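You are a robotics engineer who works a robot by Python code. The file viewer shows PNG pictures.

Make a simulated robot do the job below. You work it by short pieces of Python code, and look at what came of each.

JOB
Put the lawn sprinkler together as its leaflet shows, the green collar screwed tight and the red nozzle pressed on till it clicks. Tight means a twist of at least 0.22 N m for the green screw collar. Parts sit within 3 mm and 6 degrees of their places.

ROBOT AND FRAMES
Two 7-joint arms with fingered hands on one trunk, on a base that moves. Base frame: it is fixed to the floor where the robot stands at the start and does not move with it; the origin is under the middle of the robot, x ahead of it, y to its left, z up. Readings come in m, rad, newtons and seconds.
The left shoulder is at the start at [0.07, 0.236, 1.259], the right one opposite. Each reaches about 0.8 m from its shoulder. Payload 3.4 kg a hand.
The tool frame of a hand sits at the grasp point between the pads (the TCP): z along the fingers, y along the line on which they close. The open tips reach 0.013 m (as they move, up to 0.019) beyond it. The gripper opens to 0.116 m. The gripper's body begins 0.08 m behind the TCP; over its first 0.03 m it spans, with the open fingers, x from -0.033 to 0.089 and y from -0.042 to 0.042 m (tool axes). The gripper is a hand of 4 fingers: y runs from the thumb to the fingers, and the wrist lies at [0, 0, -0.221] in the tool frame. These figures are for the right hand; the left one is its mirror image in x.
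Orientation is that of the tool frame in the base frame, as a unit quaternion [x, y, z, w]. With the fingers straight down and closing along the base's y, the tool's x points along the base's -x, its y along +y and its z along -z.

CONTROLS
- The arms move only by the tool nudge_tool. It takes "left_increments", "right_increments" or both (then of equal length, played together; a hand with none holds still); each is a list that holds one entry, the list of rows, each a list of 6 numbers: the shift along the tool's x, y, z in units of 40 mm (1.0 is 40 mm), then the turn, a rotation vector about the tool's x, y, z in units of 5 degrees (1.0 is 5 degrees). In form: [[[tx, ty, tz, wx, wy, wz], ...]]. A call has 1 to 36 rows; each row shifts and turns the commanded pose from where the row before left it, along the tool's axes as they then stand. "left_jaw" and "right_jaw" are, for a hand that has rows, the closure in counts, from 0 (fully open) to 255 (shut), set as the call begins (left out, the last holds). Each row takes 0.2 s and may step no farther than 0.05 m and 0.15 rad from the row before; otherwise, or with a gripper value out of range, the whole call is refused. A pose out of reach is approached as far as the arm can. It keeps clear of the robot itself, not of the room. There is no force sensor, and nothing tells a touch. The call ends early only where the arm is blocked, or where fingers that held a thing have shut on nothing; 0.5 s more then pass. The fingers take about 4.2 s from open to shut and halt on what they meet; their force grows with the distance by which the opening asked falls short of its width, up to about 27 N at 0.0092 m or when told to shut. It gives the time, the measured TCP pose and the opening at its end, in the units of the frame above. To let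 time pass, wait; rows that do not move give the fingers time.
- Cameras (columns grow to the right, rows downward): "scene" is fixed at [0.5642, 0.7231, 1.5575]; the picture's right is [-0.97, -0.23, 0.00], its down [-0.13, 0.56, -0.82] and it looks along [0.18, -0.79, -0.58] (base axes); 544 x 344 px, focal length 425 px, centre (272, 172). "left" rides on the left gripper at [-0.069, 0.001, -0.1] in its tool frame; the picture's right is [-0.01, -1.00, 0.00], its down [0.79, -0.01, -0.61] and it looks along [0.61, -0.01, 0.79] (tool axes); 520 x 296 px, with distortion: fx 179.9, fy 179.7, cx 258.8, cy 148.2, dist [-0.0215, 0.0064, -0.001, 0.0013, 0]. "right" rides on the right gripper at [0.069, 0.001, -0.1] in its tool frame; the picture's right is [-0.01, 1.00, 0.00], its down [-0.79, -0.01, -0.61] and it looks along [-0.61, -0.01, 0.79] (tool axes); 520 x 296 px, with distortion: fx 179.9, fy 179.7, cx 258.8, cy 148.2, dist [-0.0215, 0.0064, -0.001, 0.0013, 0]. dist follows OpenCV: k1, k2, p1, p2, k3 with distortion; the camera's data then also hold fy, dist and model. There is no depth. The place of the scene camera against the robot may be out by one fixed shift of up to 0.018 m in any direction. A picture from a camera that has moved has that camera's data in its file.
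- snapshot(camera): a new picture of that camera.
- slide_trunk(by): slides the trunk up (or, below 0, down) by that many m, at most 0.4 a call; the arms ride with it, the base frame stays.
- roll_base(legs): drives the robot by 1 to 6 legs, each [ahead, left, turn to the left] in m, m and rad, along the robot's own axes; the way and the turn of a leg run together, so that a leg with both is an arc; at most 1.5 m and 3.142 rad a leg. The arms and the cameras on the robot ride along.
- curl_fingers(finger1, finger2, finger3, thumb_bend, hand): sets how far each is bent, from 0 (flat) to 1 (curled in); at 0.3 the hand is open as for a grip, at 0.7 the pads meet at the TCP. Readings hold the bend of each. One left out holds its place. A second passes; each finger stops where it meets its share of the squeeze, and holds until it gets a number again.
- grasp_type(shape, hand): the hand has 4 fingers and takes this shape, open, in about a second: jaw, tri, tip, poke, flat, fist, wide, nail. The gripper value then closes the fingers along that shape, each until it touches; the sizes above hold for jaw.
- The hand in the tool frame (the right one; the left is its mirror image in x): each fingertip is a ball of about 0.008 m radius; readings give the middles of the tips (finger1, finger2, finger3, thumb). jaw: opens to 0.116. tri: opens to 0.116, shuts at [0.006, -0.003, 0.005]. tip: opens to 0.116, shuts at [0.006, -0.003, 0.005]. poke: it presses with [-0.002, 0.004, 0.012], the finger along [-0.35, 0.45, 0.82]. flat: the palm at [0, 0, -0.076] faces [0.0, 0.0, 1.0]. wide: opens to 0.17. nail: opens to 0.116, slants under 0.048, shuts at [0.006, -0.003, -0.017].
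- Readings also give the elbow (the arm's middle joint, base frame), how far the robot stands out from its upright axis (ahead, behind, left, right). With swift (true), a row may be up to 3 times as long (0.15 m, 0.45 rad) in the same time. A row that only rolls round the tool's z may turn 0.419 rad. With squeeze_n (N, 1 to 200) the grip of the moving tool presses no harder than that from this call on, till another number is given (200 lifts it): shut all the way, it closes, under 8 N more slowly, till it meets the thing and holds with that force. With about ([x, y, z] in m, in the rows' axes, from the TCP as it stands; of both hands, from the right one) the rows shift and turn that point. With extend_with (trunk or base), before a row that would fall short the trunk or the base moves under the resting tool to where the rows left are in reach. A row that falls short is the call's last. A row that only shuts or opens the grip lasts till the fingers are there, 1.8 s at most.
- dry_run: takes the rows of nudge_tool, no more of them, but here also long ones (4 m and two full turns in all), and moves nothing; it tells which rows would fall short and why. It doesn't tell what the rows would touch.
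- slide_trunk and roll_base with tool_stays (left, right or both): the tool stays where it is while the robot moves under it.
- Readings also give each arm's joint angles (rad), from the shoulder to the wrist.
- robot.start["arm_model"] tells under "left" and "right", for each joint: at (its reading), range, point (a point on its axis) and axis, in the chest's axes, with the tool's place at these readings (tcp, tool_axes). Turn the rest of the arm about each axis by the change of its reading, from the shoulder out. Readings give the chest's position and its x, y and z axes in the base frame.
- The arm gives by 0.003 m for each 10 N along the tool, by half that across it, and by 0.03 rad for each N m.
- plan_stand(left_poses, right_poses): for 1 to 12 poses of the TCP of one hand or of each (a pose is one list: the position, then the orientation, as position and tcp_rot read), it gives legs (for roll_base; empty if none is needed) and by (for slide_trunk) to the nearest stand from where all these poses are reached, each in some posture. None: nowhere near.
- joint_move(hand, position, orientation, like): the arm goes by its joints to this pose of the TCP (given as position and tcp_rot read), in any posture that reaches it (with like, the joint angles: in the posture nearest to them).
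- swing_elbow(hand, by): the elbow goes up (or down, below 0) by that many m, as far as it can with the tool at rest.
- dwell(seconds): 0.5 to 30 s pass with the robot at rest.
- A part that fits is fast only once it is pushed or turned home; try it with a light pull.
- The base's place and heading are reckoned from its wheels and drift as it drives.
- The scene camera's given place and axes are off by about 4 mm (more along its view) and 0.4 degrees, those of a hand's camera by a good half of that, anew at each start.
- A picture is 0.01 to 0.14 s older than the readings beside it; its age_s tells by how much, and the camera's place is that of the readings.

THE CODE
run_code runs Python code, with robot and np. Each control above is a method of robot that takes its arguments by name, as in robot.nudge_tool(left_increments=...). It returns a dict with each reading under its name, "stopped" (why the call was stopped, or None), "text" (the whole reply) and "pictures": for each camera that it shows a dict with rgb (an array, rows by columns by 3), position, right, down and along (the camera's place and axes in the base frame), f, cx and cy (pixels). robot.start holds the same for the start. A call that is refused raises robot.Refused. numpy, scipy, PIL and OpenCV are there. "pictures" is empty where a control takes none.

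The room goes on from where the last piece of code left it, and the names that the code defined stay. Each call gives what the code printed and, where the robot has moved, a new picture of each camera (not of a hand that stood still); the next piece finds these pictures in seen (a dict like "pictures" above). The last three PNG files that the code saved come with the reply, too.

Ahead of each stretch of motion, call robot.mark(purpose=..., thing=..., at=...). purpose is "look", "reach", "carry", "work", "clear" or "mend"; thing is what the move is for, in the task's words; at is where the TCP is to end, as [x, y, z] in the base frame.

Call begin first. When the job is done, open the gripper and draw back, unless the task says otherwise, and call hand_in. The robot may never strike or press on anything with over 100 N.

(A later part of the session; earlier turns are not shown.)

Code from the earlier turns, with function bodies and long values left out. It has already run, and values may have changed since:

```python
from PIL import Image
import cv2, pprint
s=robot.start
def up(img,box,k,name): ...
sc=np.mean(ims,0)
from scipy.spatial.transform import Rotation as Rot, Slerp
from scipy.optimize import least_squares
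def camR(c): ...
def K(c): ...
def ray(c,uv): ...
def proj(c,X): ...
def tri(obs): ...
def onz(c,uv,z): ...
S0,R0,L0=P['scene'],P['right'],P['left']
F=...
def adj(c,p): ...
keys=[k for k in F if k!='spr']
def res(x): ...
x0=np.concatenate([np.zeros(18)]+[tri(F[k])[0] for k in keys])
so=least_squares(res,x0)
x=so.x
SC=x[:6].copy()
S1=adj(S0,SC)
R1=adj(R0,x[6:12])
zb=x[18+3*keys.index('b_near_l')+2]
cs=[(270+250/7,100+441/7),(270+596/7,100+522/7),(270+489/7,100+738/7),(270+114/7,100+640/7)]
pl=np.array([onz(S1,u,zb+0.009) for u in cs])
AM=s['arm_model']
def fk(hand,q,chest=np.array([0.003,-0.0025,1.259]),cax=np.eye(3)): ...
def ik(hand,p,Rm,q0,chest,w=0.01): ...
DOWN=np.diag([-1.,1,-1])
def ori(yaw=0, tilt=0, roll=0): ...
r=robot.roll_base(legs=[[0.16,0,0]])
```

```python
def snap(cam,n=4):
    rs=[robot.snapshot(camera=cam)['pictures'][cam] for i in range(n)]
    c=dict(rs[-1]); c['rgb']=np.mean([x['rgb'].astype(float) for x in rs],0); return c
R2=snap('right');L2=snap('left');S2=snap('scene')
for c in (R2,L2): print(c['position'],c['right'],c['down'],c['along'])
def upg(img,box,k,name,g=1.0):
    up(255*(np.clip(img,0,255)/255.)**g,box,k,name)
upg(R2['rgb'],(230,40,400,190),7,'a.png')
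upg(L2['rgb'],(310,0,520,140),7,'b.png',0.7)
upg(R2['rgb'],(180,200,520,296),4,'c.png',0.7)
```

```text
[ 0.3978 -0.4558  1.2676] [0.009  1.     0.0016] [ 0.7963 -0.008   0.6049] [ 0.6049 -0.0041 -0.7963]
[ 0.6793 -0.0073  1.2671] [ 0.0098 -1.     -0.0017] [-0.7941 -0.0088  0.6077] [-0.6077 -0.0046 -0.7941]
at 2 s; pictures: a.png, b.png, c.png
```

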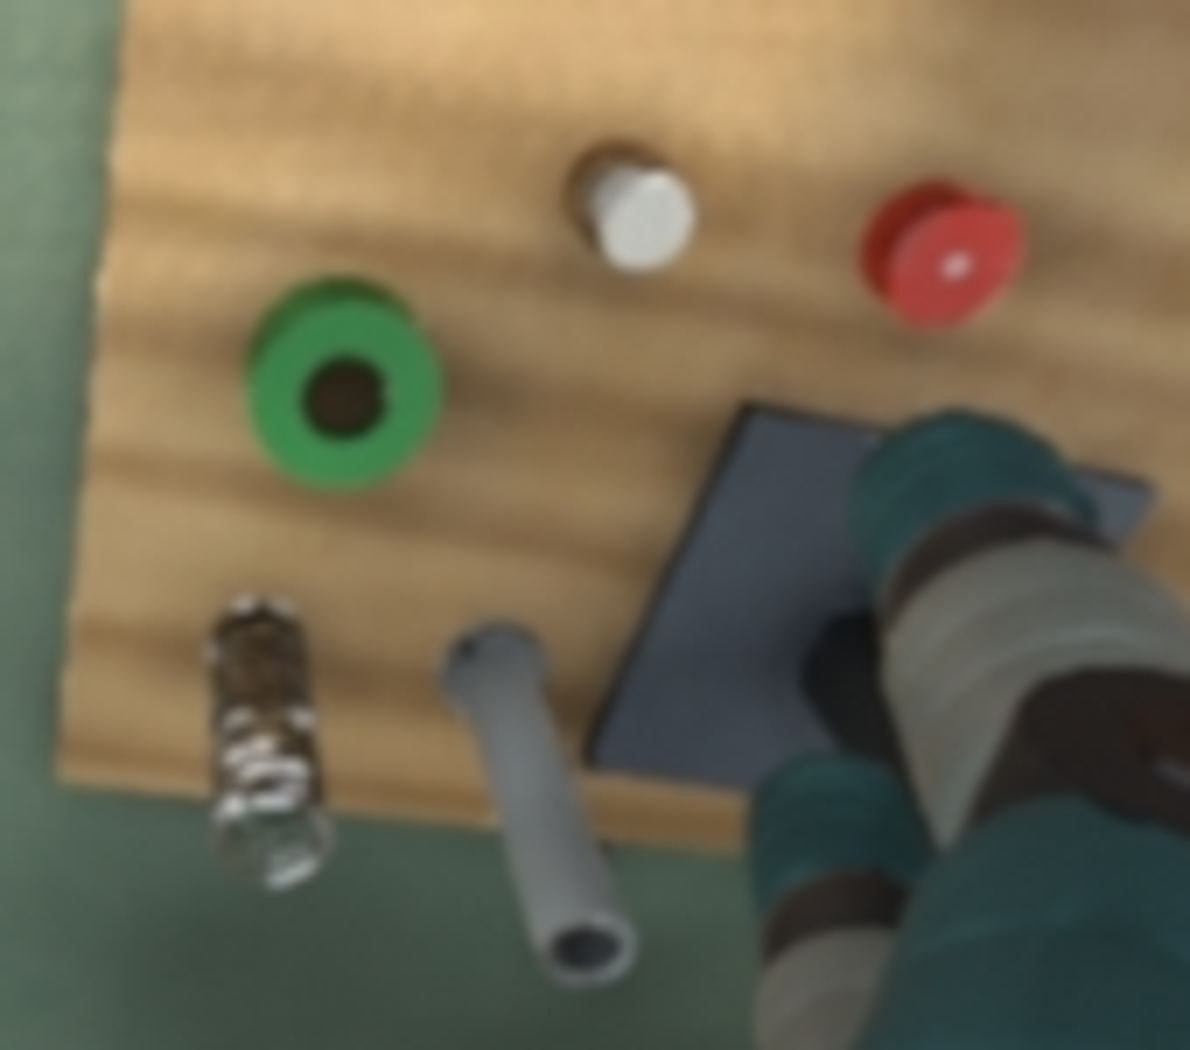

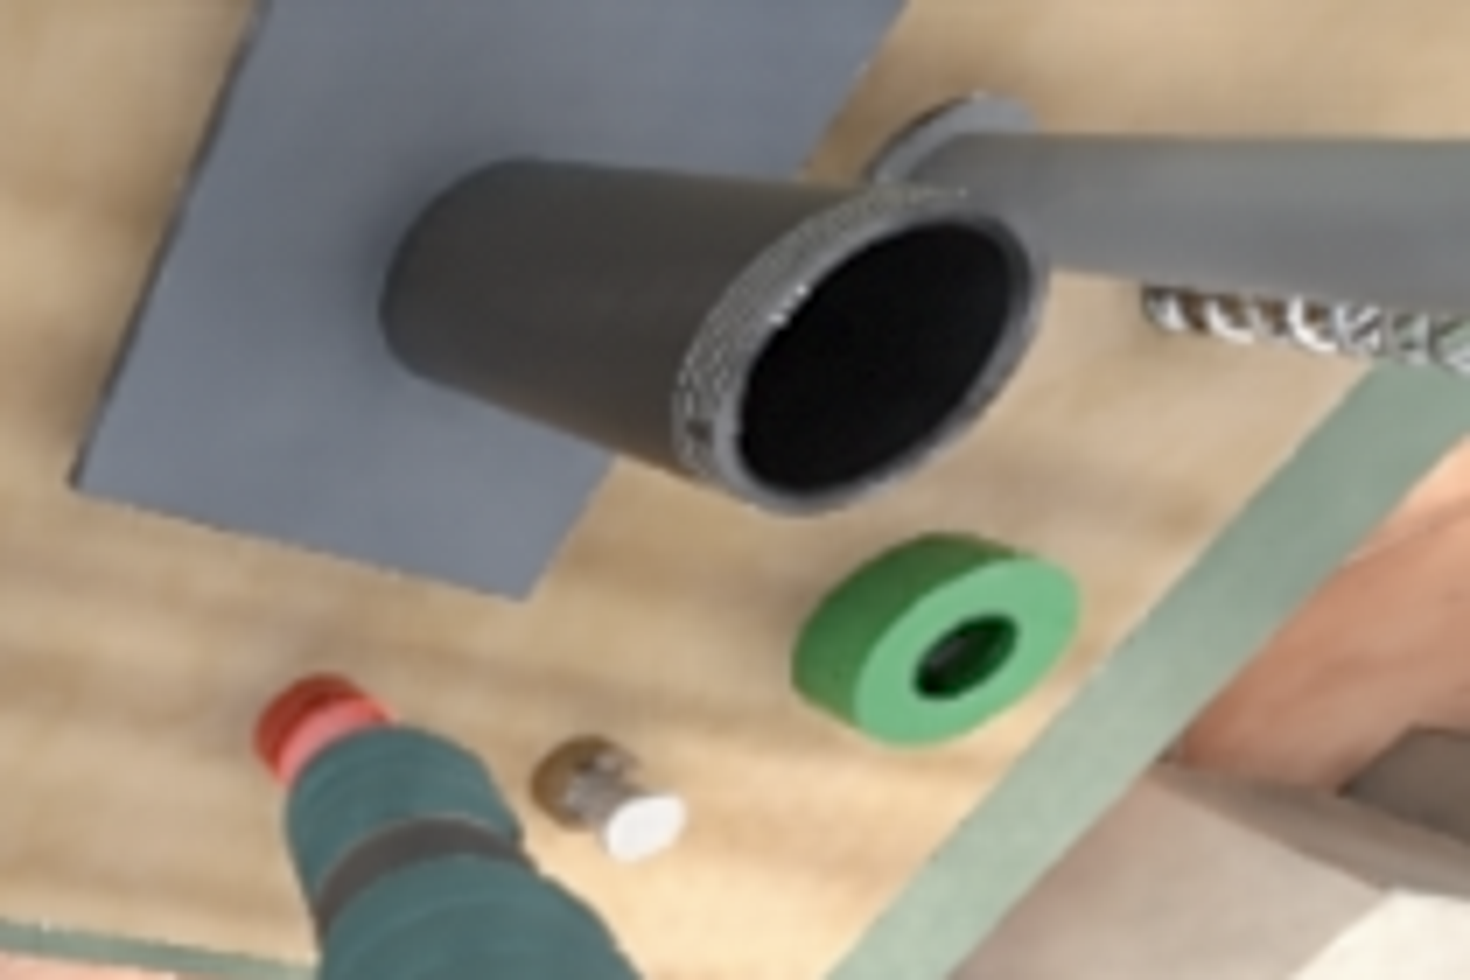

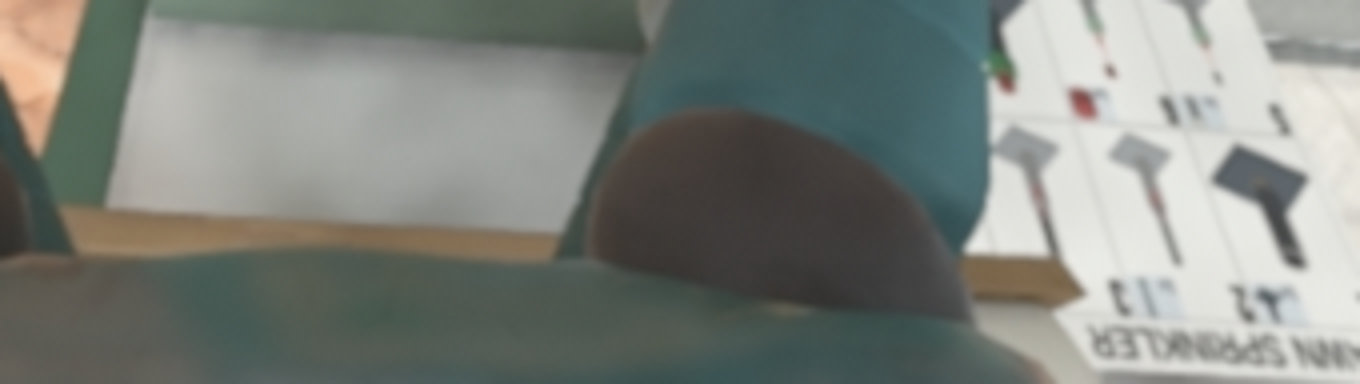

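```python
def tag(c,cam,stand=1): c['cam']=cam;c['stand']=stand;return c
S0=tag(dict(S0,rgb=sc),'scene');R0=tag(dict(R0),'right',0);L0=tag(dict(L0),'left',0);tag(R2,'right');tag(L2,'left');tag(S2,'scene')
CAL=np.zeros(21); CAL[:6]=SC
def cal(c,C=None):
    C=CAL if C is None else C
    if c['cam']=='scene': return adj(c,C[:6])
    p=C[6:12] if c['cam']=='right' else C[12:18]
    Rc=camR(c); d=adj(c,np.concatenate([Rc@p[:3],Rc@p[3:]]))
    if c['stand']==0:
        pos=d['position']; Rz=Rot.from_rotvec([0,0,C[20]]).as_matrix()
        d=adj(d,np.concatenate([Rz@pos-pos+[C[18],C[19],0],[0,0,C[20]]]))
    return d
ra=lambda x,y:(230+x/7,40+y/7); lb=lambda x,y:(310+x/7,y/7); sb=lambda x,y:(270+x/7,100+y/7)
F={'noz':[(S0,(372.6,183.3)),(R0,(345.25,141.75)),(L0,(390.5,22.7)),(R2,ra(956,265))],
'fil':[(S0,(380.5,160.1)),(R0,(309.5,139.75)),(L0,(447.3,35.2)),(R2,ra(646,220)),(L2,lb(645,827))],
'col':[(S0,(362.5,146.6)),(R0,(276,153.75)),(R2,ra(344,398)),(L2,lb(966,657))],
'ris':[(S0,(324.1,116.3)),(R0,(303.75,219.75)),(R2,ra(586,948))],
'spr':[(R0,(267.5,205)),(R2,ra(272,845)),(S0,(331.5,113.5))],
'body':[(S0,(305+221/11,105+346/11)),(L2,lb(873,360))],
'b_far_r':[(S0,sb(293,226)),(R0,(220+90/4,70+474/4)),(R2,ra(55,779))],
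'b_near_r':[(L0,(340+718/6,549/6)),(R0,(220+136/4,70+82/4))],
'b_near_l':[(S0,(390.5,269)),(L0,(233,51)),(R0,(220+945/4,70+192/4))],
'pl_far_r':[(S0,sb(250,441)),(R0,(220+345/4,70+470/4)),(R2,ra(592,767))],
'pl_near_r':[(S0,sb(596,522)),(R0,(220+416/4,70+336/4)),(R2,ra(757,410)),(L2,lb(524,603))],
'pl_near_l':[(S0,sb(489,738)),(R2,ra(1160,488)),(L2,lb(78,490))],
'shelf':[(S0,(246,119.5)),(R2,(180+1087/4,200+298/4))],
}
PRI=np.array([.012]*3+[.005]*3+([.002]*3+[.004]*3)*2+[.003,.003,.003])
def BA():
    global CAL,PT
    keys=list(F)
    def res(x):
        r=list(x[:21]/PRI); cc={}
        for i,k in enumerate(keys):
            X=x[21+3*i:24+3*i]
            for c,uv in F[k]:
                if id(c) not in cc: cc[id(c)]=cal(c,x[:21])
                r+=list((proj(cc[id(c)],X)[0]-uv)/(3 if k=='shelf' else 0.5))
        for g in (('b_far_r','b_near_r','b_near_l'),('pl_far_r','pl_near_r','pl_near_l')):
            zs=[x[21+3*keys.index(k)+2] for k in g]; r+=[(zs[0]-zs[1])/0.0005,(zs[2]-zs[1])/0.0005]
        return np.array(r)
    x0=np.concatenate([CAL]+[tri([(cal(c),u) for c,u in F[k]])[0] for k in keys])
    so=least_squares(res,x0,loss='soft_l1',x_scale=0.003); CAL=so.x[:21]; PT={k:so.x[21+3*i:24+3*i] for i,k in enumerate(keys)}
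    print(CAL[:18].reshape(3,6),CAL[18:],so.cost)
    for k in keys: print(k,PT[k],[round(float(np.linalg.norm(proj(cal(c),PT[k])[0]-u)),2) for c,u in F[k]])
BA()
def circ_fit(c,uvs,z):
    Q=np.array([onz(cal(c),u,z)[:2] for u in uvs]); A=np.c_[2*Q,np.ones(len(Q))]; p=np.linalg.lstsq(A,(Q**2).sum(1),rcond=None)[0]
    rr=np.sqrt(p[2]+p[0]**2+p[1]**2); return p[:2],round(rr,4),round(np.std(np.linalg.norm(Q-p[:2],axis=1)),4)
print('bore',circ_fit(L2,[lb(740,430),lb(800,494),lb(920,435),lb(1010,280),lb(950,220),lb(820,290)],PT['body'][2]))
print('out',circ_fit(L2,[lb(720,440),lb(800,517),lb(940,448),lb(1047,265),lb(960,198)],PT['body'][2]))
print('col',circ_fit(L2,[lb(855,705),lb(905,746),lb(1000,708),lb(1081,605),lb(1020,558),lb(915,608)],PT['col'][2]))
print('colR',circ_fit(R2,[ra(248,400),ra(340,491),ra(442,390),ra(345,300)],PT['col'][2]))
print('colhole',circ_fit(R2,[ra(302,398),ra(344,440),ra(388,398),ra(346,355)],PT['col'][2]))
print('ris',circ_fit(R2,[ra(540,952),ra(585,984),ra(635,945),ra(588,912)],PT['ris'][2]))
print('risin',circ_fit(R2,[ra(552,950),ra(585,972),ra(621,945),ra(588,924)],PT['ris'][2]))
print('flange',circ_fit(R2,[ra(440,672),ra(495,621),ra(548,668),ra(460,712)],PT['b_near_r'][2]+.002))
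print('sprb',circ_fit(R2,[ra(208,645),ra(258,596),ra(308,640)],PT['b_near_r'][2]+.001))
print('sprt',circ_fit(R2,[ra(214,845),ra(272,888),ra(331,840)],PT['spr'][2]))
print('fil',circ_fit(R2,[ra(598,230),ra(638,272),ra(695,212),ra(655,169)],PT['fil'][2]))
print('noz',circ_fit(R2,[ra(886,280),ra(935,328),ra(1025,245),ra(975,200)],PT['noz'][2]))
```

```text
[[ 0.     -0.0008  0.0153 -0.0052 -0.0016 -0.0013]
 [ 0.      0.0004  0.0003 -0.0012 -0.0009  0.0022]
 [ 0.      0.0002  0.0005 -0.0001  0.0014 -0.0016]] [-0.0016  0.     -0.    ] 9.039519706909973
noz [ 0.5077 -0.2358  0.8897] [0.18, 0.18, 0.14, 0.1]
fil [ 0.4912 -0.3339  0.9034] [0.11, 0.18, 0.23, 0.1, 0.22]
col [ 0.5446 -0.4133  0.8932] [0.06, 0.52, 0.29, 0.09]
ris [ 0.6615 -0.3478  1.0155] [0.27, 0.45, 0.49]
spr [ 0.649  -0.4373  0.9812] [0.61, 0.47, 0.1]
body [ 0.6439 -0.218   1.027 ] [0.08, 0.04]
b_far_r [ 0.7153 -0.5177  0.8647] [0.47, 0.49, 0.17]
b_near_r [ 0.3802 -0.4685  0.8647] [0.27, 0.22]
b_near_l [0.4562 0.042  0.8647] [0.26, 0.23, 0.18]
pl_far_r [ 0.7004 -0.3061  0.8798] [0.24, 0.53, 0.02]
pl_near_r [ 0.5556 -0.2787  0.8799] [0.28, 0.3, 0.11, 0.53]
pl_near_l [ 0.5848 -0.1347  0.8798] [0.26, 0.23, 0.11]
shelf [ 0.8105 -0.0767  1.1379] [3.87, 3.14]
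bore (array([ 0.6431, -0.2181]), np.float64(0.0199), np.float64(0.0009))
out (array([ 0.643 , -0.2189]), np.float64(0.0241), np.float64(0.0005))
col (array([ 0.5449, -0.4128]), np.float64(0.0289), np.float64(0.0007))
colR (array([ 0.5457, -0.4126]), np.float64(0.0301), np.float64(0.0003))
colhole (array([ 0.5452, -0.4126]), np.float64(0.0134), np.float64(0.0002))
ris (array([ 0.6606, -0.348 ]), np.float64(0.0141), np.float64(0.0007))
risin (array([ 0.6604, -0.3484]), np.float64(0.0098), np.float64(0.0001))
flange (array([ 0.6634, -0.3469]), np.float64(0.0212), np.float64(0.0008))
sprb (array([ 0.6493, -0.4366]), np.float64(0.0188), np.float64(0.0))
sprt (array([ 0.6501, -0.4365]), np.float64(0.0177), np.float64(0.0))
fil (array([ 0.4916, -0.3336]), np.float64(0.0133), np.float64(0.0002))
noz (array([ 0.5081, -0.2359]), np.float64(0.0188), np.float64(0.0006))
at 2 s; pictures: none, as the robot has not moved
```

```python
from scipy.interpolate import PchipInterpolator
LAST=r
def meas(h,r=None):
    r=r or LAST; return np.array(r[h+'_position'],float),Rot.from_quat(r[h+'_tcp_rot']).as_matrix()
CMD={h:meas(h) for h in ('left','right')}
def path(start,wps,v=0.03,w=0.125,n=None,wz=None):
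    Ps=[start[0]]+[np.array(p,float) for p,_ in wps]; Rs=[start[1]]+[Rm for _,Rm in wps]
    L=[0]
    for i in range(len(wps)):
        L.append(L[-1]+max(np.linalg.norm(Ps[i+1]-Ps[i])/v,Rot.from_matrix(Rs[i].T@Rs[i+1]).magnitude()/w,1e-3))
    L=np.array(L); T=L[-1]
    if n is None: n=int(np.ceil(T+(2 if T>2 else 0.5)))
    sp=np.minimum(np.minimum(np.arange(1,n+1),np.arange(n,0,-1)),3).astype(float); u=np.minimum(np.cumsum(sp)/sp.sum()*T,T)
    pp=PchipInterpolator(L,np.array(Ps))(u); rr=Slerp(L,Rot.from_matrix(Rs))(u).as_matrix()
    return list(zip(pp,rr))
def rows_of(start,poses):
    p,Rm=start; out=[]
    for p2,R2_ in poses:
        out.append([float(a) for a in list(Rm.T@(p2-p)/0.04)+list(np.degrees(Rot.from_matrix(Rm.T@R2_).as_rotvec())/5)]); p,Rm=p2,R2_
    return [out]
def jaw(wd): return int(np.clip(round(255*(1-wd/0.116)),0,255))
def rep(h):
    p,Rm=meas(h)
    print(h,'pos',p,'err mm',((p-CMD[h][0])*1e3).round(1),'rot err mrad',(Rot.from_matrix(Rm@CMD[h][1].T).as_rotvec()*1e3).round(1),'w',LAST[h+'_width'],'q',LAST[h+'_joint angles'])
def go(right=None,left=None,rj=None,lj=None,v=0.03,w=0.125,n=None,dry=False,**kw):
    global LAST
    W={h:x for h,x in (('right',right),('left',left)) if x is not None}
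    if n is None: n=max(len(path(CMD[h],x,v,w)) for h,x in W.items())
    ps={h:path(CMD[h],x,v,w,n) for h,x in W.items()}
    a={h+'_increments':rows_of(CMD[h],p) for h,p in ps.items()}
    if dry: print(n,robot.dry_run(**a)['text']); return
    if rj is not None: a['right_jaw']=rj
    if lj is not None: a['left_jaw']=lj
    LAST=robot.nudge_tool(**a,**kw)
    print('rows',n,'t',LAST['clock'],'stopped',LAST['stopped'])
    for h in ps: CMD[h]=ps[h][-1]; rep(h)
    return LAST
BODY=np.array([0.6433,-0.2183,1.027]); RIS=np.array([0.6615,-0.3478,1.0155]); ZB=0.8647
def axd(c,uv,xy):
    o,v=ray(cal(c),uv); n_=np.array([-v[1],v[0]]);n_/=np.linalg.norm(n_); return (o[:2]-xy[:2])@n_
print('riser edges',axd(L2,lb(1200,135),RIS),axd(L2,lb(1100,273),RIS),axd(L2,lb(1450,142),RIS),axd(L2,lb(1450,312),RIS))
print('body edges',axd(L2,lb(700,173),BODY),axd(L2,lb(550,420),BODY))
RL=ori(-70,65,180); LH=np.array([BODY[0],BODY[1],0.95]); LSB=LH-0.105*RL[:,2]
RR=ori(0,15); PIN=np.array([0.019,0,0.0])
pre=RIS+[0,0,0.03]-RR@PIN
go(right=[(pre,RR)],left=[(LSB,RL)],dry=True)
```

```text
riser edges 0.012406901120370807 -0.013473299634448415 0.011803499157886189 -0.013311932669629567
body edges 0.024056031873192822 -0.023308894623210785
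20 every row is in reach
left fingertips at the last pose, as now bent (base frame): [[0.549, -0.146, 0.976], [0.554, -0.161, 1.01], [0.678, -0.116, 1.01], [0.673, -0.101, 0.976]]
right fingertips at the last pose, as now bent (base frame): [[0.664, -0.282, 1.041], [0.701, -0.282, 1.051], [0.7, -0.414, 1.051], [0.664, -0.414, 1.041]]
at 2 s; pictures: scene
```

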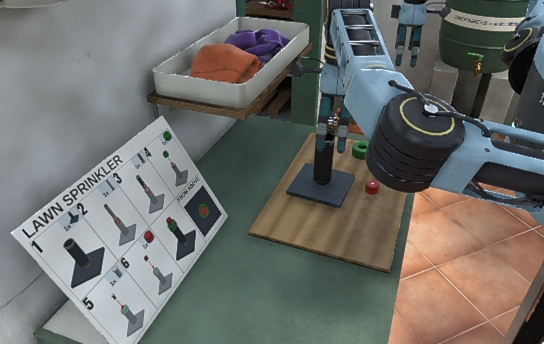

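```python
robot.mark(purpose='reach',thing='grey riser (right hand), sprinkler body (left hand)',at=[float(a) for a in pre])
LAST=robot.grasp_type(shape='tip',hand='right'); print(LAST['right_fingertips'],LAST['right_bend'])
go(right=[(pre,RR)],left=[(LSB,RL)],rj=jaw(0.046))
print(LAST['text'])
```

```text
[[0.019, 0.0663, 0.0055], [-0.0192, 0.0651, 0.005], [-0.0193, -0.0659, 0.0053], [0.019, -0.0663, 0.0053]] [0.3, 0.3, 0.3, 0.3]
rows 20 t 8.4 stopped None
right pos [ 0.6827 -0.349   1.0517] err mm [ 2.8 -1.2  1.3] rot err mrad [ 0.5  5.2 -4. ] w 0.0466 q [-0.667, 2.199, 0.417, 1.787, -1.281, 0.93, 2.107]
left pos [ 0.6112 -0.1273  0.9945] err mm [0.4 1.6 0.1] rot err mrad [ 0.7  4.  -4.5] w 0.1161 q [0.833, 0.497, -1.312, 1.845, -2.26, 0.482, 1.618]
clock: 8.4
left_position: [0.6112, -0.1273, 0.9945]
left_tcp_rot: [0.691, -0.485, 0.438, 0.31]
left_width: 0.1161
left_shape: jaw
left_bend: [0.3, 0.3, 0.3, 0.3]
left_fingertips: [[-0.0198, 0.0661, 0.0052], [0.019, 0.0656, 0.0055], [0.0191, -0.0655, 0.0048], [-0.0191, -0.0656, 0.0054]]
left_joint angles: [0.833, 0.497, -1.312, 1.845, -2.26, 0.482, 1.618]
left_elbow: [0.4223, 0.3392, 1.0949]
right_position: [0.6827, -0.349, 1.0517]
right_tcp_rot: [0.002, 0.992, 0.0, 0.128]
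right_width: 0.0466
right_shape: tip
right_bend: [0.54, 0.54, 0.54, 0.53]
right_fingertips: [[0.0198, 0.031, 0.0049], [-0.0191, 0.0321, 0.0054], [-0.0189, -0.0311, 0.005], [0.0195, -0.0303, 0.004]]
right_joint angles: [-0.667, 2.199, 0.417, 1.787, -1.281, 0.93, 2.107]
right_elbow: [0.3545, -0.449, 1.3775]
left joints allow a turn about the tool's z of: [5.585, -2.094]
right joints allow a turn about the tool's z of: [1.047, -5.061]
trunk travel left (down, up): [-0.766, 0.174]
robot x, y, heading: [0.1554, 0.0058, 0.003]
stands out: [0.55, 0.263, 0.405, 0.528]
chest position: [0.1638, 0.0002, 1.2584]
chest axes: [[1.0, 0.001, -0.0025], [-0.0009, 1.0, 0.001], [0.0025, -0.001, 1.0]]
at 8 s; pictures: scene, right, left
```

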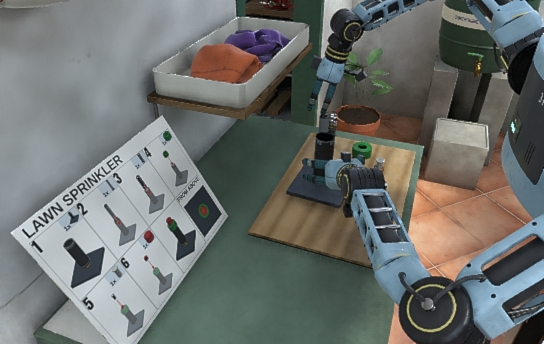

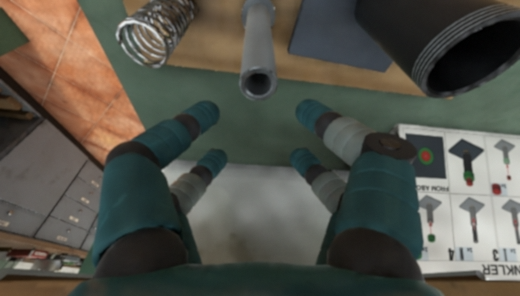

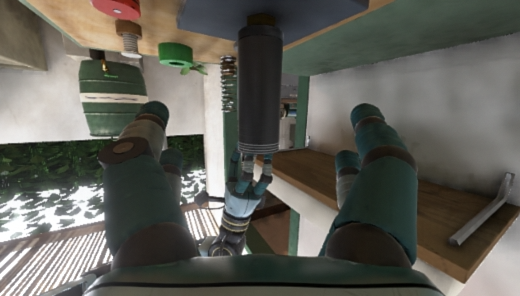

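```python
from PIL import ImageDraw
from scipy.ndimage import map_coordinates, gaussian_filter
R3=tag(snap('right'),'right');L3=tag(snap('left'),'left')
def circle(C,rad,ax=(0,0,1),n=72):
    ax=np.array(ax,float);ax/=np.linalg.norm(ax); e1=np.cross([0,1,0],ax) if abs(ax[1])<0.95 else np.cross([0,0,1],ax);e1/=np.linalg.norm(e1);e2=np.cross(ax,e1)
    t=np.linspace(0,2*np.pi,n,endpoint=False)[:,None]; return np.array(C)+rad*(np.cos(t)*e1+np.sin(t)*e2)
def show(c,box,k,name,curves=(),g=0.8,flip=False,px=()):
    im=Image.fromarray((255*(np.clip(c['rgb'],0,255)/255.)**g).astype(np.uint8)).crop(box); im=im.resize((im.width*k,im.height*k),Image.BICUBIC)
    d=ImageDraw.Draw(im); cols=['red','yellow','cyan','magenta','lime','orange']
    for i,U in enumerate([proj(c,X) for X in curves]+list(px)):
        for u in U:
            x_,y_=(u[0]-box[0])*k,(u[1]-box[1])*k; d.ellipse([x_-1,y_-1,x_+1,y_+1],fill=cols[i%6])
    if flip: im=im.rotate(180)
    im.save(name)
for h,cs,rs in (('right',(R0,R2,R3),(s,r,LAST)),('left',(L0,L2,L3),(s,r,LAST))):
    for c,r_ in zip(cs,rs):
        p,Rm=meas(h,r_); print(h,Rm.T@(c['position']-p),(Rm.T@camR(c)).T.ravel())
p,Rm=meas('right'); c=cal(R3)
tips=[p+Rm@np.array(t) for t in LAST['right_fingertips']]
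show(c,(170,0,350,190),6,'a.png',[circle(RIS,.01275),circle([RIS[0],RIS[1],ZB+.003],.019)]+[circle(t,.008,t-c['position']) for t in tips])
show(c,(340,0,520,110),7,'b.png',[circle(BODY,.024),circle(BODY,.020)],g=0.6)
c=cal(L3)
show(c,(80,0,330,220),5,'c.png',[circle(BODY,.024),circle(PT['spr'],.017),circle(PT['col'],.0295),circle(PT['fil'],.0125),circle(PT['noz'],.0185)]+[circle(t,.008,t-c['position']) for t in tips],flip=True,g=0.6)
```

```text
right [ 0.0705  0.0027 -0.0987] [-0.0093  1.      0.0008 -0.7946 -0.0069 -0.6071 -0.6071 -0.0063  0.7946]
right [ 0.0692  0.001  -0.0977] [-0.0109  0.9999  0.0004 -0.7962 -0.0084 -0.6049 -0.6049 -0.0069  0.7963]
right [ 0.0716  0.0014 -0.0997] [-0.0086  1.      0.0001 -0.794  -0.0068 -0.6078 -0.6078 -0.0053  0.7941]
left [-0.0708  0.0012 -0.0998] [-0.0073 -1.      0.0017  0.7941 -0.0068 -0.6077  0.6077 -0.0031  0.7941]
left [-0.0696  0.0016 -0.1009] [-0.0098 -1.      0.0017  0.7941 -0.0088 -0.6077  0.6077 -0.0046  0.7941]
left [-0.0686  0.0012 -0.0989] [-0.0095 -1.     -0.0021  0.7951 -0.0063 -0.6064  0.6064 -0.0074  0.7951]
at 8 s; pictures: a.png, b.png, c.png
```

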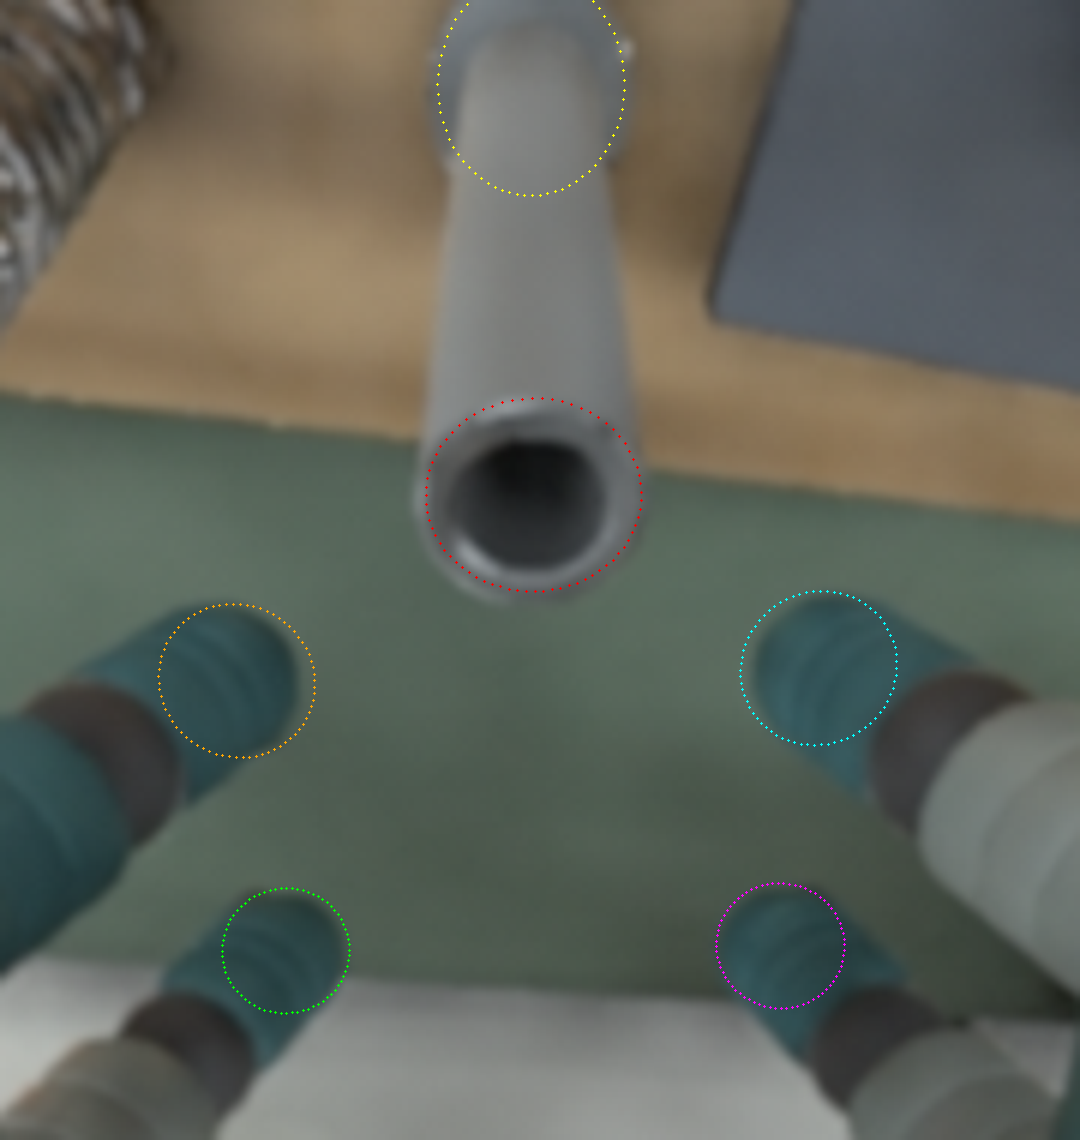

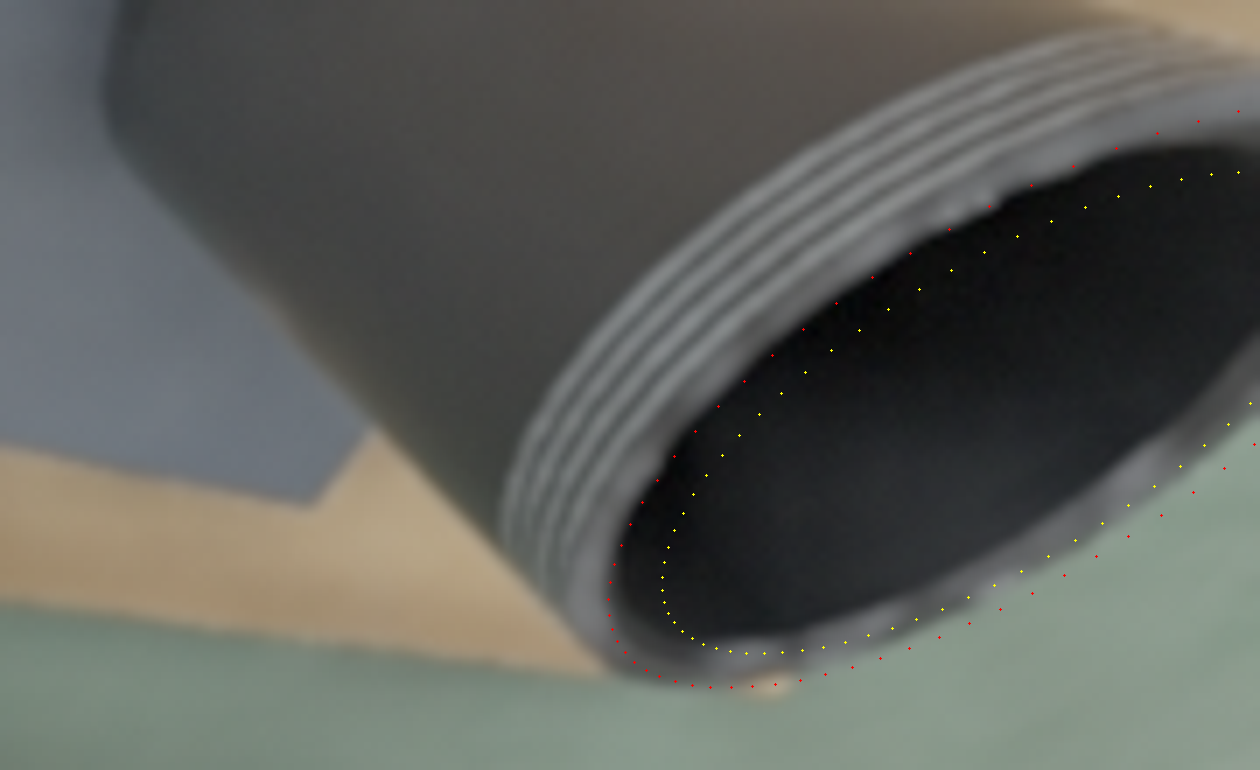

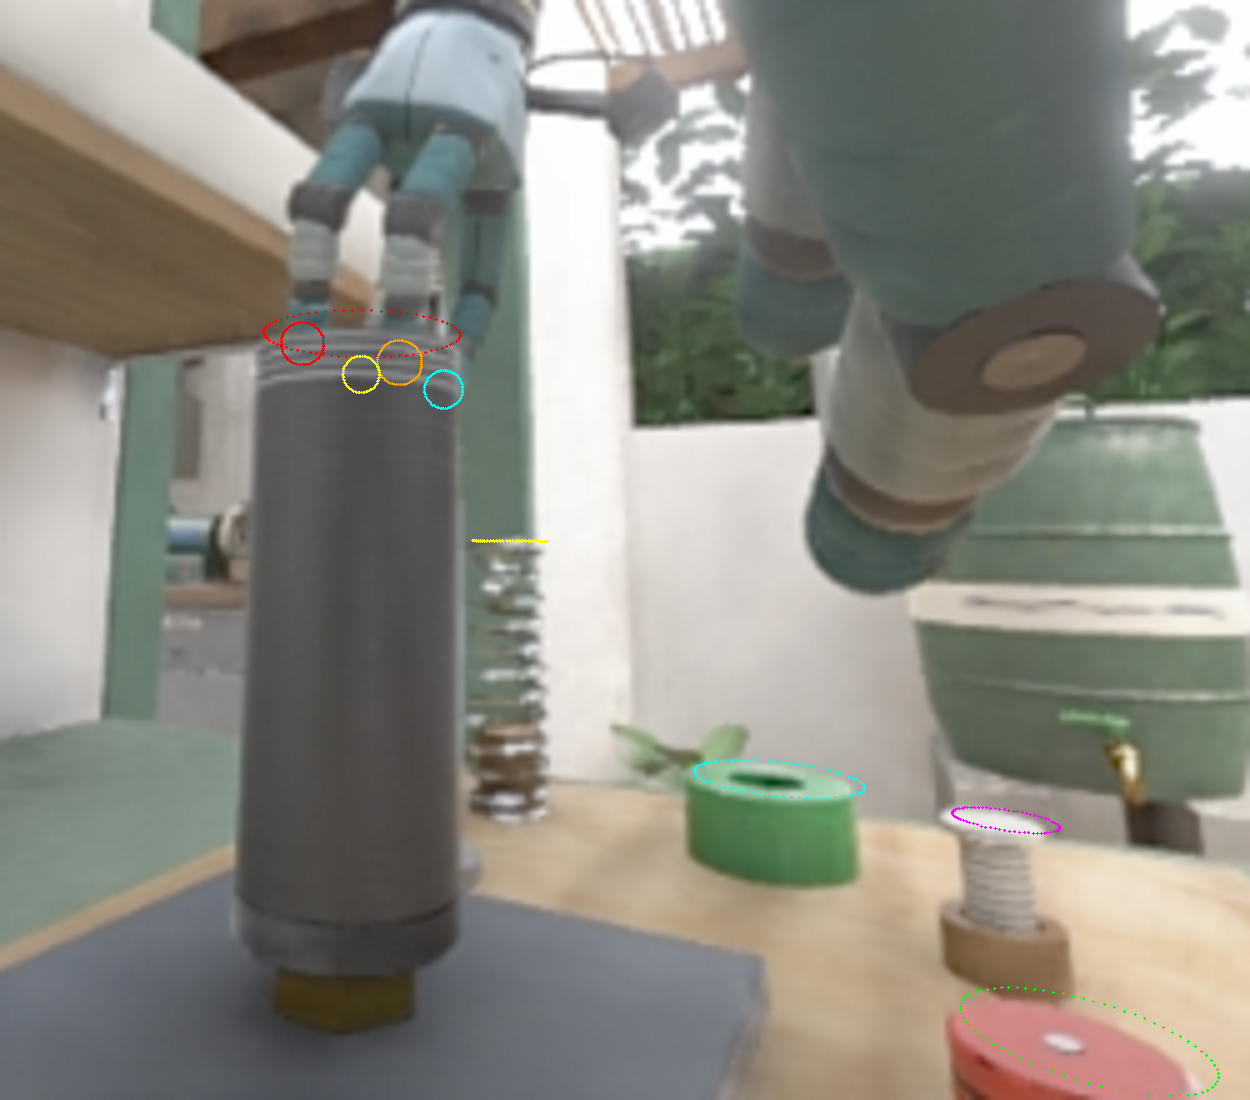

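```python
a3=lambda x,y:(170+x/6,y/6); b3=lambda x,y:(340+x/7,y/7); c3=lambda x,y:(330-x/5,220-y/5)
F.pop('shelf')
F['ris'].append((R3,a3(528,505))); F['pl_far_r'].append((R3,a3(718,320))); F['pl_far_l']=[(R3,b3(315,507)),(S0,sb(114,640))]
F['col'].append((L3,c3(768,780)));F['fil'].append((L3,c3(992,822)));F['noz'].append((L3,c3(1063,1043)));F['pl_near_r'].append((L3,c3(762,957)));F['spr'].append((L3,c3(505,542)))
F['body']=F['body'][:1]
CIR=[('body','bore',R3,[b3(*u) for u in [(618,540),(700,640),(900,598),(1100,485),(1230,375),(1200,143),(1000,205),(800,325),(680,435)]]),
('body','bore',L2,[lb(740,430),lb(800,494),lb(920,435),lb(1010,280),lb(950,220),lb(820,290)]),
('body','bout',L3,[c3(360,326)])]
SIL=[('body','bout',L3,[c3(255,420),c3(238,900),c3(458,420),c3(460,900)]),('body','bout',L2,[lb(700,173),lb(550,420)]),('body','bout',R3,[b3(440,485),b3(200,235)]),
('ris','rout',L2,[lb(1200,135),lb(1100,273),lb(1450,142),lb(1450,312)]),('ris','rout',R3,[a3(446,220),a3(618,220),a3(424,400),a3(638,400)])]
RAD={'bore':.02,'bout':.024,'rout':.01275}; PT['pl_far_l']=np.array([.73,-.162,.88])
def cal2(c,C=None,e=None):
    e=c.get('e') if e is None else e
    d=cal(c,C); return d if e is None else adj(d,e)
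def rays(c,U):
    p=cv2.undistortPoints(np.array(U,float)[:,None],K(c),np.array(c.get('dist',np.zeros(5)),float))[:,0]
    v=np.c_[p,np.ones(len(p))]@camR(c).T; return np.array(c['position'],float),v/np.linalg.norm(v,axis=1)[:,None]
def cres(c,U,C,rad,ax=np.array([0,0,1.])):
    U=np.array(U,float)
    def f(U):
        o,v=rays(c,U); X=o+v*(((C-o)@ax)/(v@ax))[:,None]; return np.linalg.norm(X-C,axis=1)-rad
    f0=f(U); return f0/np.hypot((f(U+[.05,0])-f0)/.05,(f(U+[0,.05])-f0)/.05)
def sres(c,U,C,rad,ax=np.array([0,0,1.])):
    U=np.array(U,float)
    def f(U):
        o,v=rays(c,U); n_=np.cross(v,ax); n_/=np.linalg.norm(n_,axis=1)[:,None]; return np.abs(n_@(C-o))-rad
    f0=f(U); return f0/np.hypot((f(U+[.05,0])-f0)/.05,(f(U+[0,.05])-f0)/.05)
def BA():
    global CAL
    keys=list(F); pics={}
    for c in [c for k in F for c,_ in F[k]]+[o[2] for o in CIR+SIL]:
        if c['cam']!='scene': pics[id(c)]=c
    pl=list(pics.values()); rk=list(RAD); n1=21+6*len(pl); n2=n1+3*len(keys)
    def res(x):
        r=list(x[:21]/PRI)+list(x[21:n1]/np.tile([.0007]*3+[.0015]*3,len(pl)))
        cc={id(c):cal2(c,x[:21],x[21+6*i:27+6*i]) for i,c in enumerate(pl)}; scn=cal(S0,x[:21])
        X={k:x[n1+3*i:n1+3*i+3] for i,k in enumerate(keys)}; rr=dict(zip(rk,x[n2:]))
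        for k in keys:
            for c,uv in F[k]: r+=list((proj(cc.get(id(c),scn),X[k])[0]-uv)/(0.8 if k=='spr' else 0.35))
        for k,q,c,U in CIR: r+=list(cres(cc.get(id(c),scn),U,X[k],rr[q])/0.6)
        for k,q,c,U in SIL: r+=list(sres(cc.get(id(c),scn),U,X[k],rr[q])/0.5)
        for g in (('b_far_r','b_near_r','b_near_l'),('pl_far_r','pl_near_r','pl_near_l','pl_far_l')):
            zs=np.array([X[k][2] for k in g]); r+=list((zs-zs.mean())/0.0003)
        return np.array(r)
    x0=np.concatenate([CAL]+[c.get('e',np.zeros(6)) for c in pl]+[PT[k] for k in keys]+[[RAD[k] for k in rk]])
    so=least_squares(res,x0,loss='soft_l1',x_scale=0.003,max_nfev=25); x=so.x; CAL=x[:21]
    for i,c in enumerate(pl): c['e']=x[21+6*i:27+6*i]; print(c['cam'],(c['e']*1e3).round(1))
    for i,k in enumerate(keys): PT[k]=x[n1+3*i:n1+3*i+3]; print(k,PT[k],[round(float(np.linalg.norm(proj(cal2(c),PT[k])[0]-u)),2) for c,u in F[k]])
    RAD.update(zip(rk,x[n2:])); print(RAD); print(CAL[:18].reshape(3,6),CAL[18:],so.cost)
BA()
```

```text
right [ 0.   0.   0.   0.3 -0.  -0.3]
left [-0.1  0.  -0.  -0.4  0.3 -0.1]
right [ 0.1 -0.1  0.4  0.2 -0.7 -0.2]
left [-0.2  0.   0.1 -0.1  0.3 -0.2]
left [ 0.1 -0.1 -0.1  0.2 -0.6  0.3]
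right [ 0.1  0.2 -0.5 -0.3  0.5  0.2]
noz [ 0.5089 -0.2347  0.8888] [0.11, 0.35, 0.34, 0.22, 0.12]
fil [ 0.4924 -0.333   0.903 ] [0.19, 0.12, 0.11, 0.07, 0.25, 0.08]
col [ 0.5458 -0.4126  0.8925] [0.11, 0.5, 0.32, 0.11, 0.11]
ris [ 0.6619 -0.3476  1.0157] [0.2, 0.45, 0.33, 0.35]
spr [ 0.6496 -0.4368  0.9809] [0.59, 0.64, 0.15, 0.13]
body [ 0.6436 -0.2199  1.0241] [0.43]
b_far_r [ 0.7163 -0.5172  0.8645] [0.27, 0.35, 0.14]
b_near_r [ 0.3812 -0.4674  0.8644] [0.24, 0.18]
b_near_l [0.4578 0.0435 0.8645] [0.16, 0.12, 0.04]
pl_far_r [ 0.7023 -0.3055  0.8797] [0.13, 0.74, 0.23, 0.18]
pl_near_r [ 0.5573 -0.2777  0.8799] [0.11, 0.13, 0.2, 0.73, 0.28]
pl_near_l [ 0.5859 -0.1336  0.8796] [0.26, 0.23, 0.04]
pl_far_l [ 0.7316 -0.1611  0.8797] [0.13, 0.36]
{'bore': np.float64(0.020620014997829086), 'bout': np.float64(0.024370694176949703), 'rout': np.float64(0.013509233723719373)}
[[-0.0036 -0.0002  0.0122 -0.0069 -0.0084 -0.0011]
 [ 0.0004  0.0005  0.0013 -0.0013 -0.0001  0.0031]
 [-0.001   0.0008 -0.0001  0.0017  0.0009 -0.0032]] [-0.0008  0.0008 -0.0011] 27.409181130891902
at 8 s; pictures: none, as the robot has not moved
```

```python
BODY=PT['body'].copy(); RIS=PT['ris'].copy(); ZB=0.8645
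def fl(p): return [float(a) for a in p]
tgt=CMD['right'][0]+[-0.0022,0.0007,-0.0385]
robot.mark(purpose='reach',thing='grey riser',at=fl(tgt))
go(right=[(tgt,RR)],v=0.015,rj=jaw(0.038))
CAMT={'right':np.array([0.0694,0.0012,-0.0996]),'left':np.array([-0.0694,0.0012,-0.0996])}
def look(h): 
    c=tag(snap(h),h); c['r']=LAST; return c
R4=look('right'); c=cal(R4); p,Rm=meas('right'); print('tcp by cam',R4['position']-Rm@CAMT['right'],LAST['right_fingertips'])
p=R4['position']-Rm@CAMT['right']
tips=[p+Rm@np.array(t) for t in LAST['right_fingertips']]; print(tips)
show(c,(190,40,330,190),7,'a.png',[circle(RIS,.0133),circle(RIS-[0,0,.013],.0133)]+[circle(t,.008,t-c['position']) for t in tips])
```

```text
rows 5 t 9.8 stopped None
right pos [ 0.6788 -0.3485  1.012 ] err mm [ 1.1 -1.4  0.1] rot err mrad [-1.5  5.2 -4.2] w 0.0374 q [-0.747, 2.217, 0.387, 1.794, -1.33, 0.829, 2.15]
tcp by cam [ 0.678  -0.3476  1.0112] [[0.0191, 0.0263, 0.0054], [-0.0195, 0.0271, 0.005], [-0.0192, -0.0274, 0.0051], [0.0182, -0.0266, 0.0051]]
[array([ 0.661 , -0.3212,  1.0011]), array([ 0.6982, -0.3206,  1.0113]), array([ 0.6978, -0.3751,  1.0112]), array([ 0.6616, -0.3742,  1.0017])]
at 10 s; pictures: scene, right, a.png
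```

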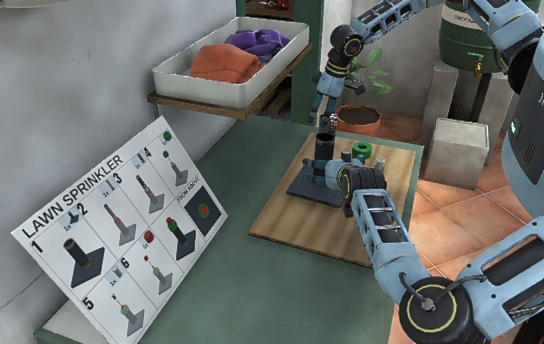

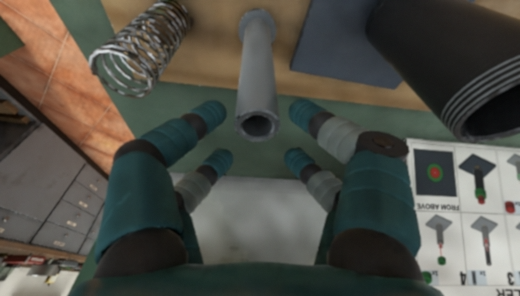

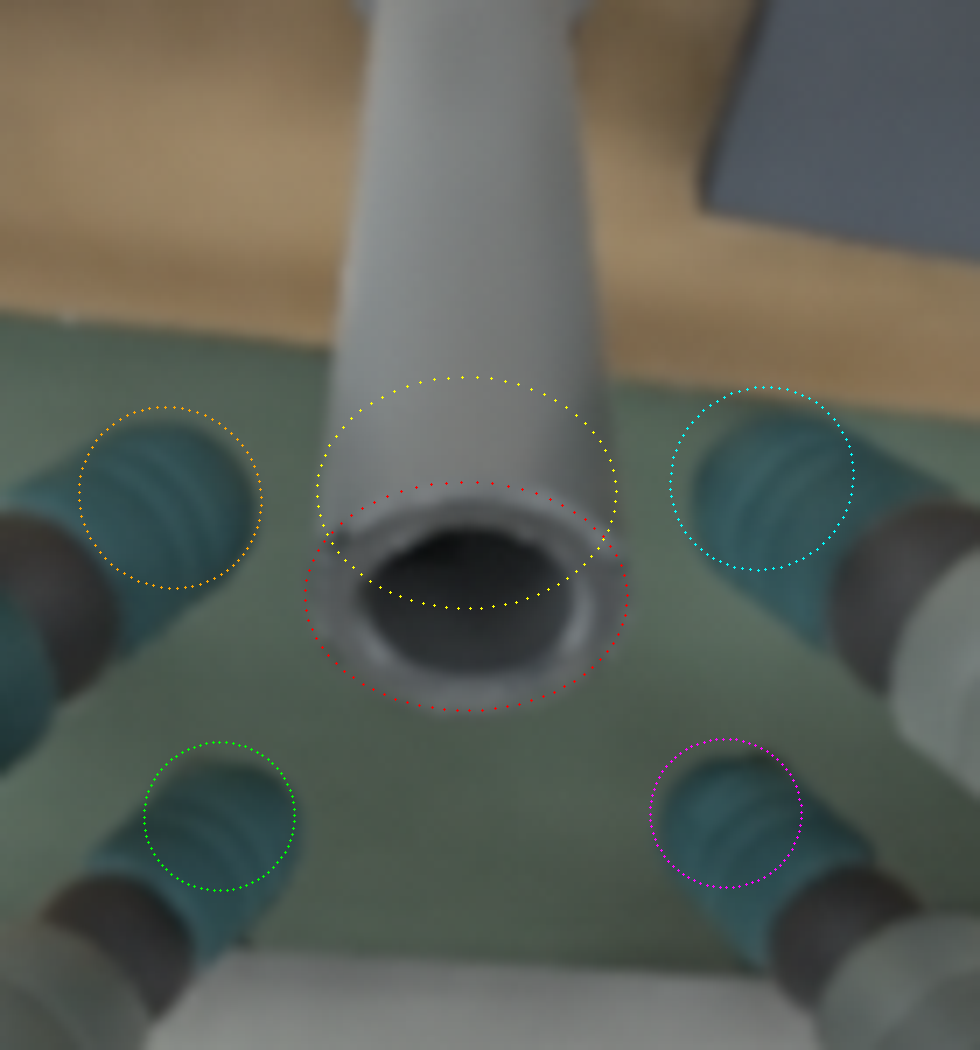

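```python
def grip(h,j,sq=None,rows=1):
    global LAST
    a={h+'_increments':[[[0.]*6]*rows],h+'_jaw':j}
    if sq is not None: a['squeeze_n']=sq
    LAST=robot.nudge_tool(**a); print('t',LAST['clock'],LAST['stopped'],LAST[h+'_fingertips'],LAST[h+'_bend']); rep(h)
grip('right',jaw(0.017),12)
R5=look('right'); c=cal(R5)
show(c,(190,0,330,190),6,'a.png',[circle(RIS,.0133),circle([RIS[0],RIS[1],ZB+.003],.0195)])
```

```text
t 11.2 None [[0.019, 0.0197, 0.0039], [-0.0189, 0.0072, 0.0013], [-0.0189, -0.0057, 0.0011], [0.0183, -0.0168, 0.0041]] [0.62, 0.71, 0.72, 0.63]
right pos [ 0.679  -0.3484  1.0119] err mm [ 1.3 -1.3 -0. ] rot err mrad [ 2.5  3.2 -3.7] w 0.0188 q [-0.749, 2.217, 0.387, 1.794, -1.332, 0.827, 2.15]
at 11 s; pictures: scene, right, a.png
```

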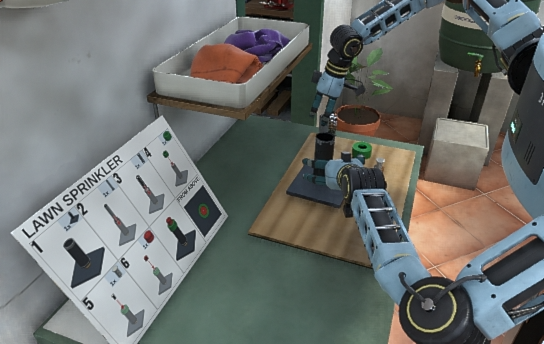

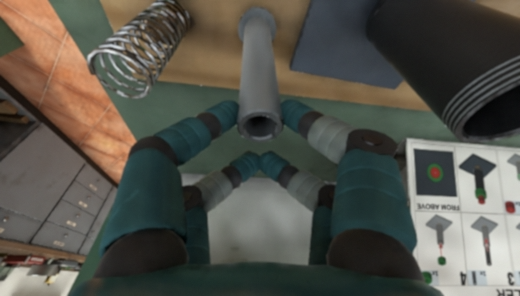

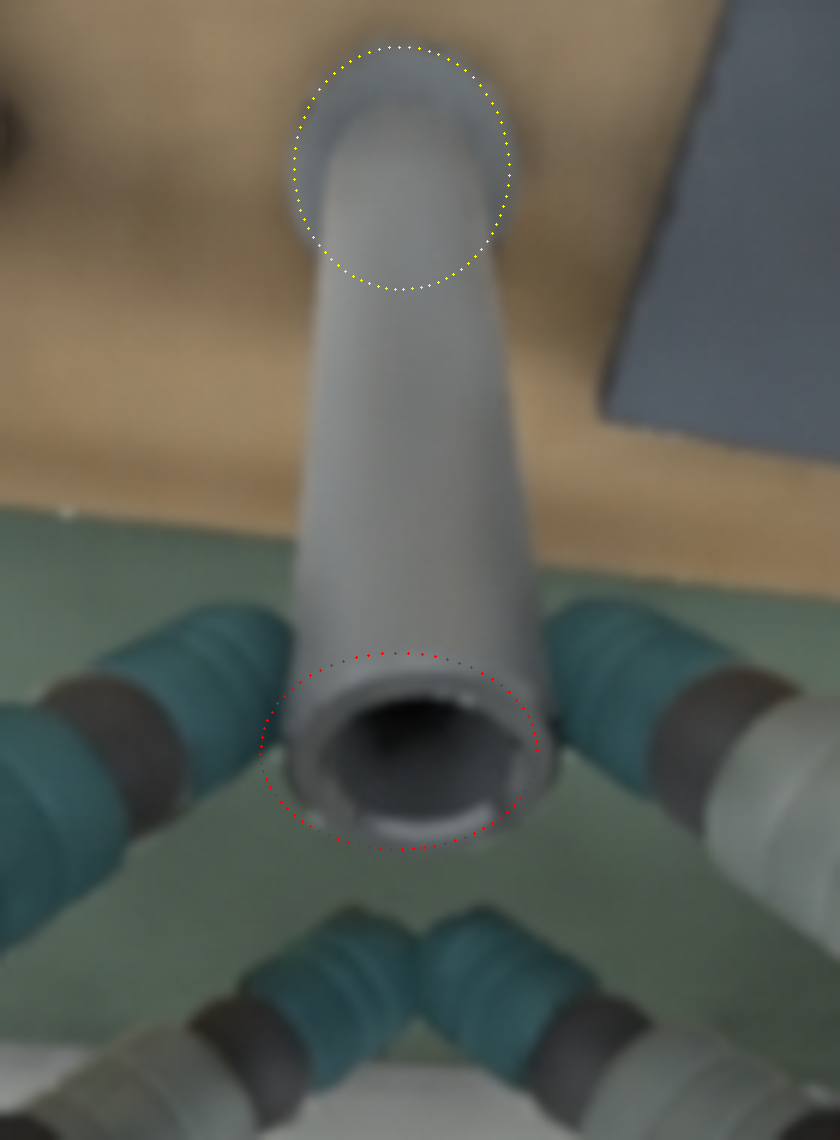

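```python
g=CMD['right'][0].copy(); G_RIS=g.copy(); d=BODY-RIS
tgt=g+[d[0],d[1],BODY[2]-ZB+0.010]
robot.mark(purpose='carry',thing='grey riser into the sprinkler body',at=fl(tgt))
go(right=[(g+[0,0,0.04],RR),(g+[-0.008,0.025,0.15],RR),(g+[-0.014,0.07,0.185],RR),(tgt,RR)],v=0.02)
R6=look('right');L6=look('left')
show(cal(R6),(190,0,330,190),6,'a.png',[circle(BODY,.0205),circle(BODY,.024),circle(BODY+[0,0,.012],.0195)])
show(cal2(L6,e=L3['e']),(200,120,320,260),8,'b.png',[circle(BODY,.024),circle(BODY+[0,0,.010],.0195)],flip=True)
```

```text
rows 16 t 14.9 stopped None
right pos [ 0.6612 -0.2186  1.181 ] err mm [ 1.8  0.9 -0.6] rot err mrad [-1.5  5.2 -4.2] w 0.0159 q [-0.576, 2.388, 0.771, 1.843, -1.119, 1.23, 2.372]
at 15 s; pictures: scene, right, a.png, b.png
```

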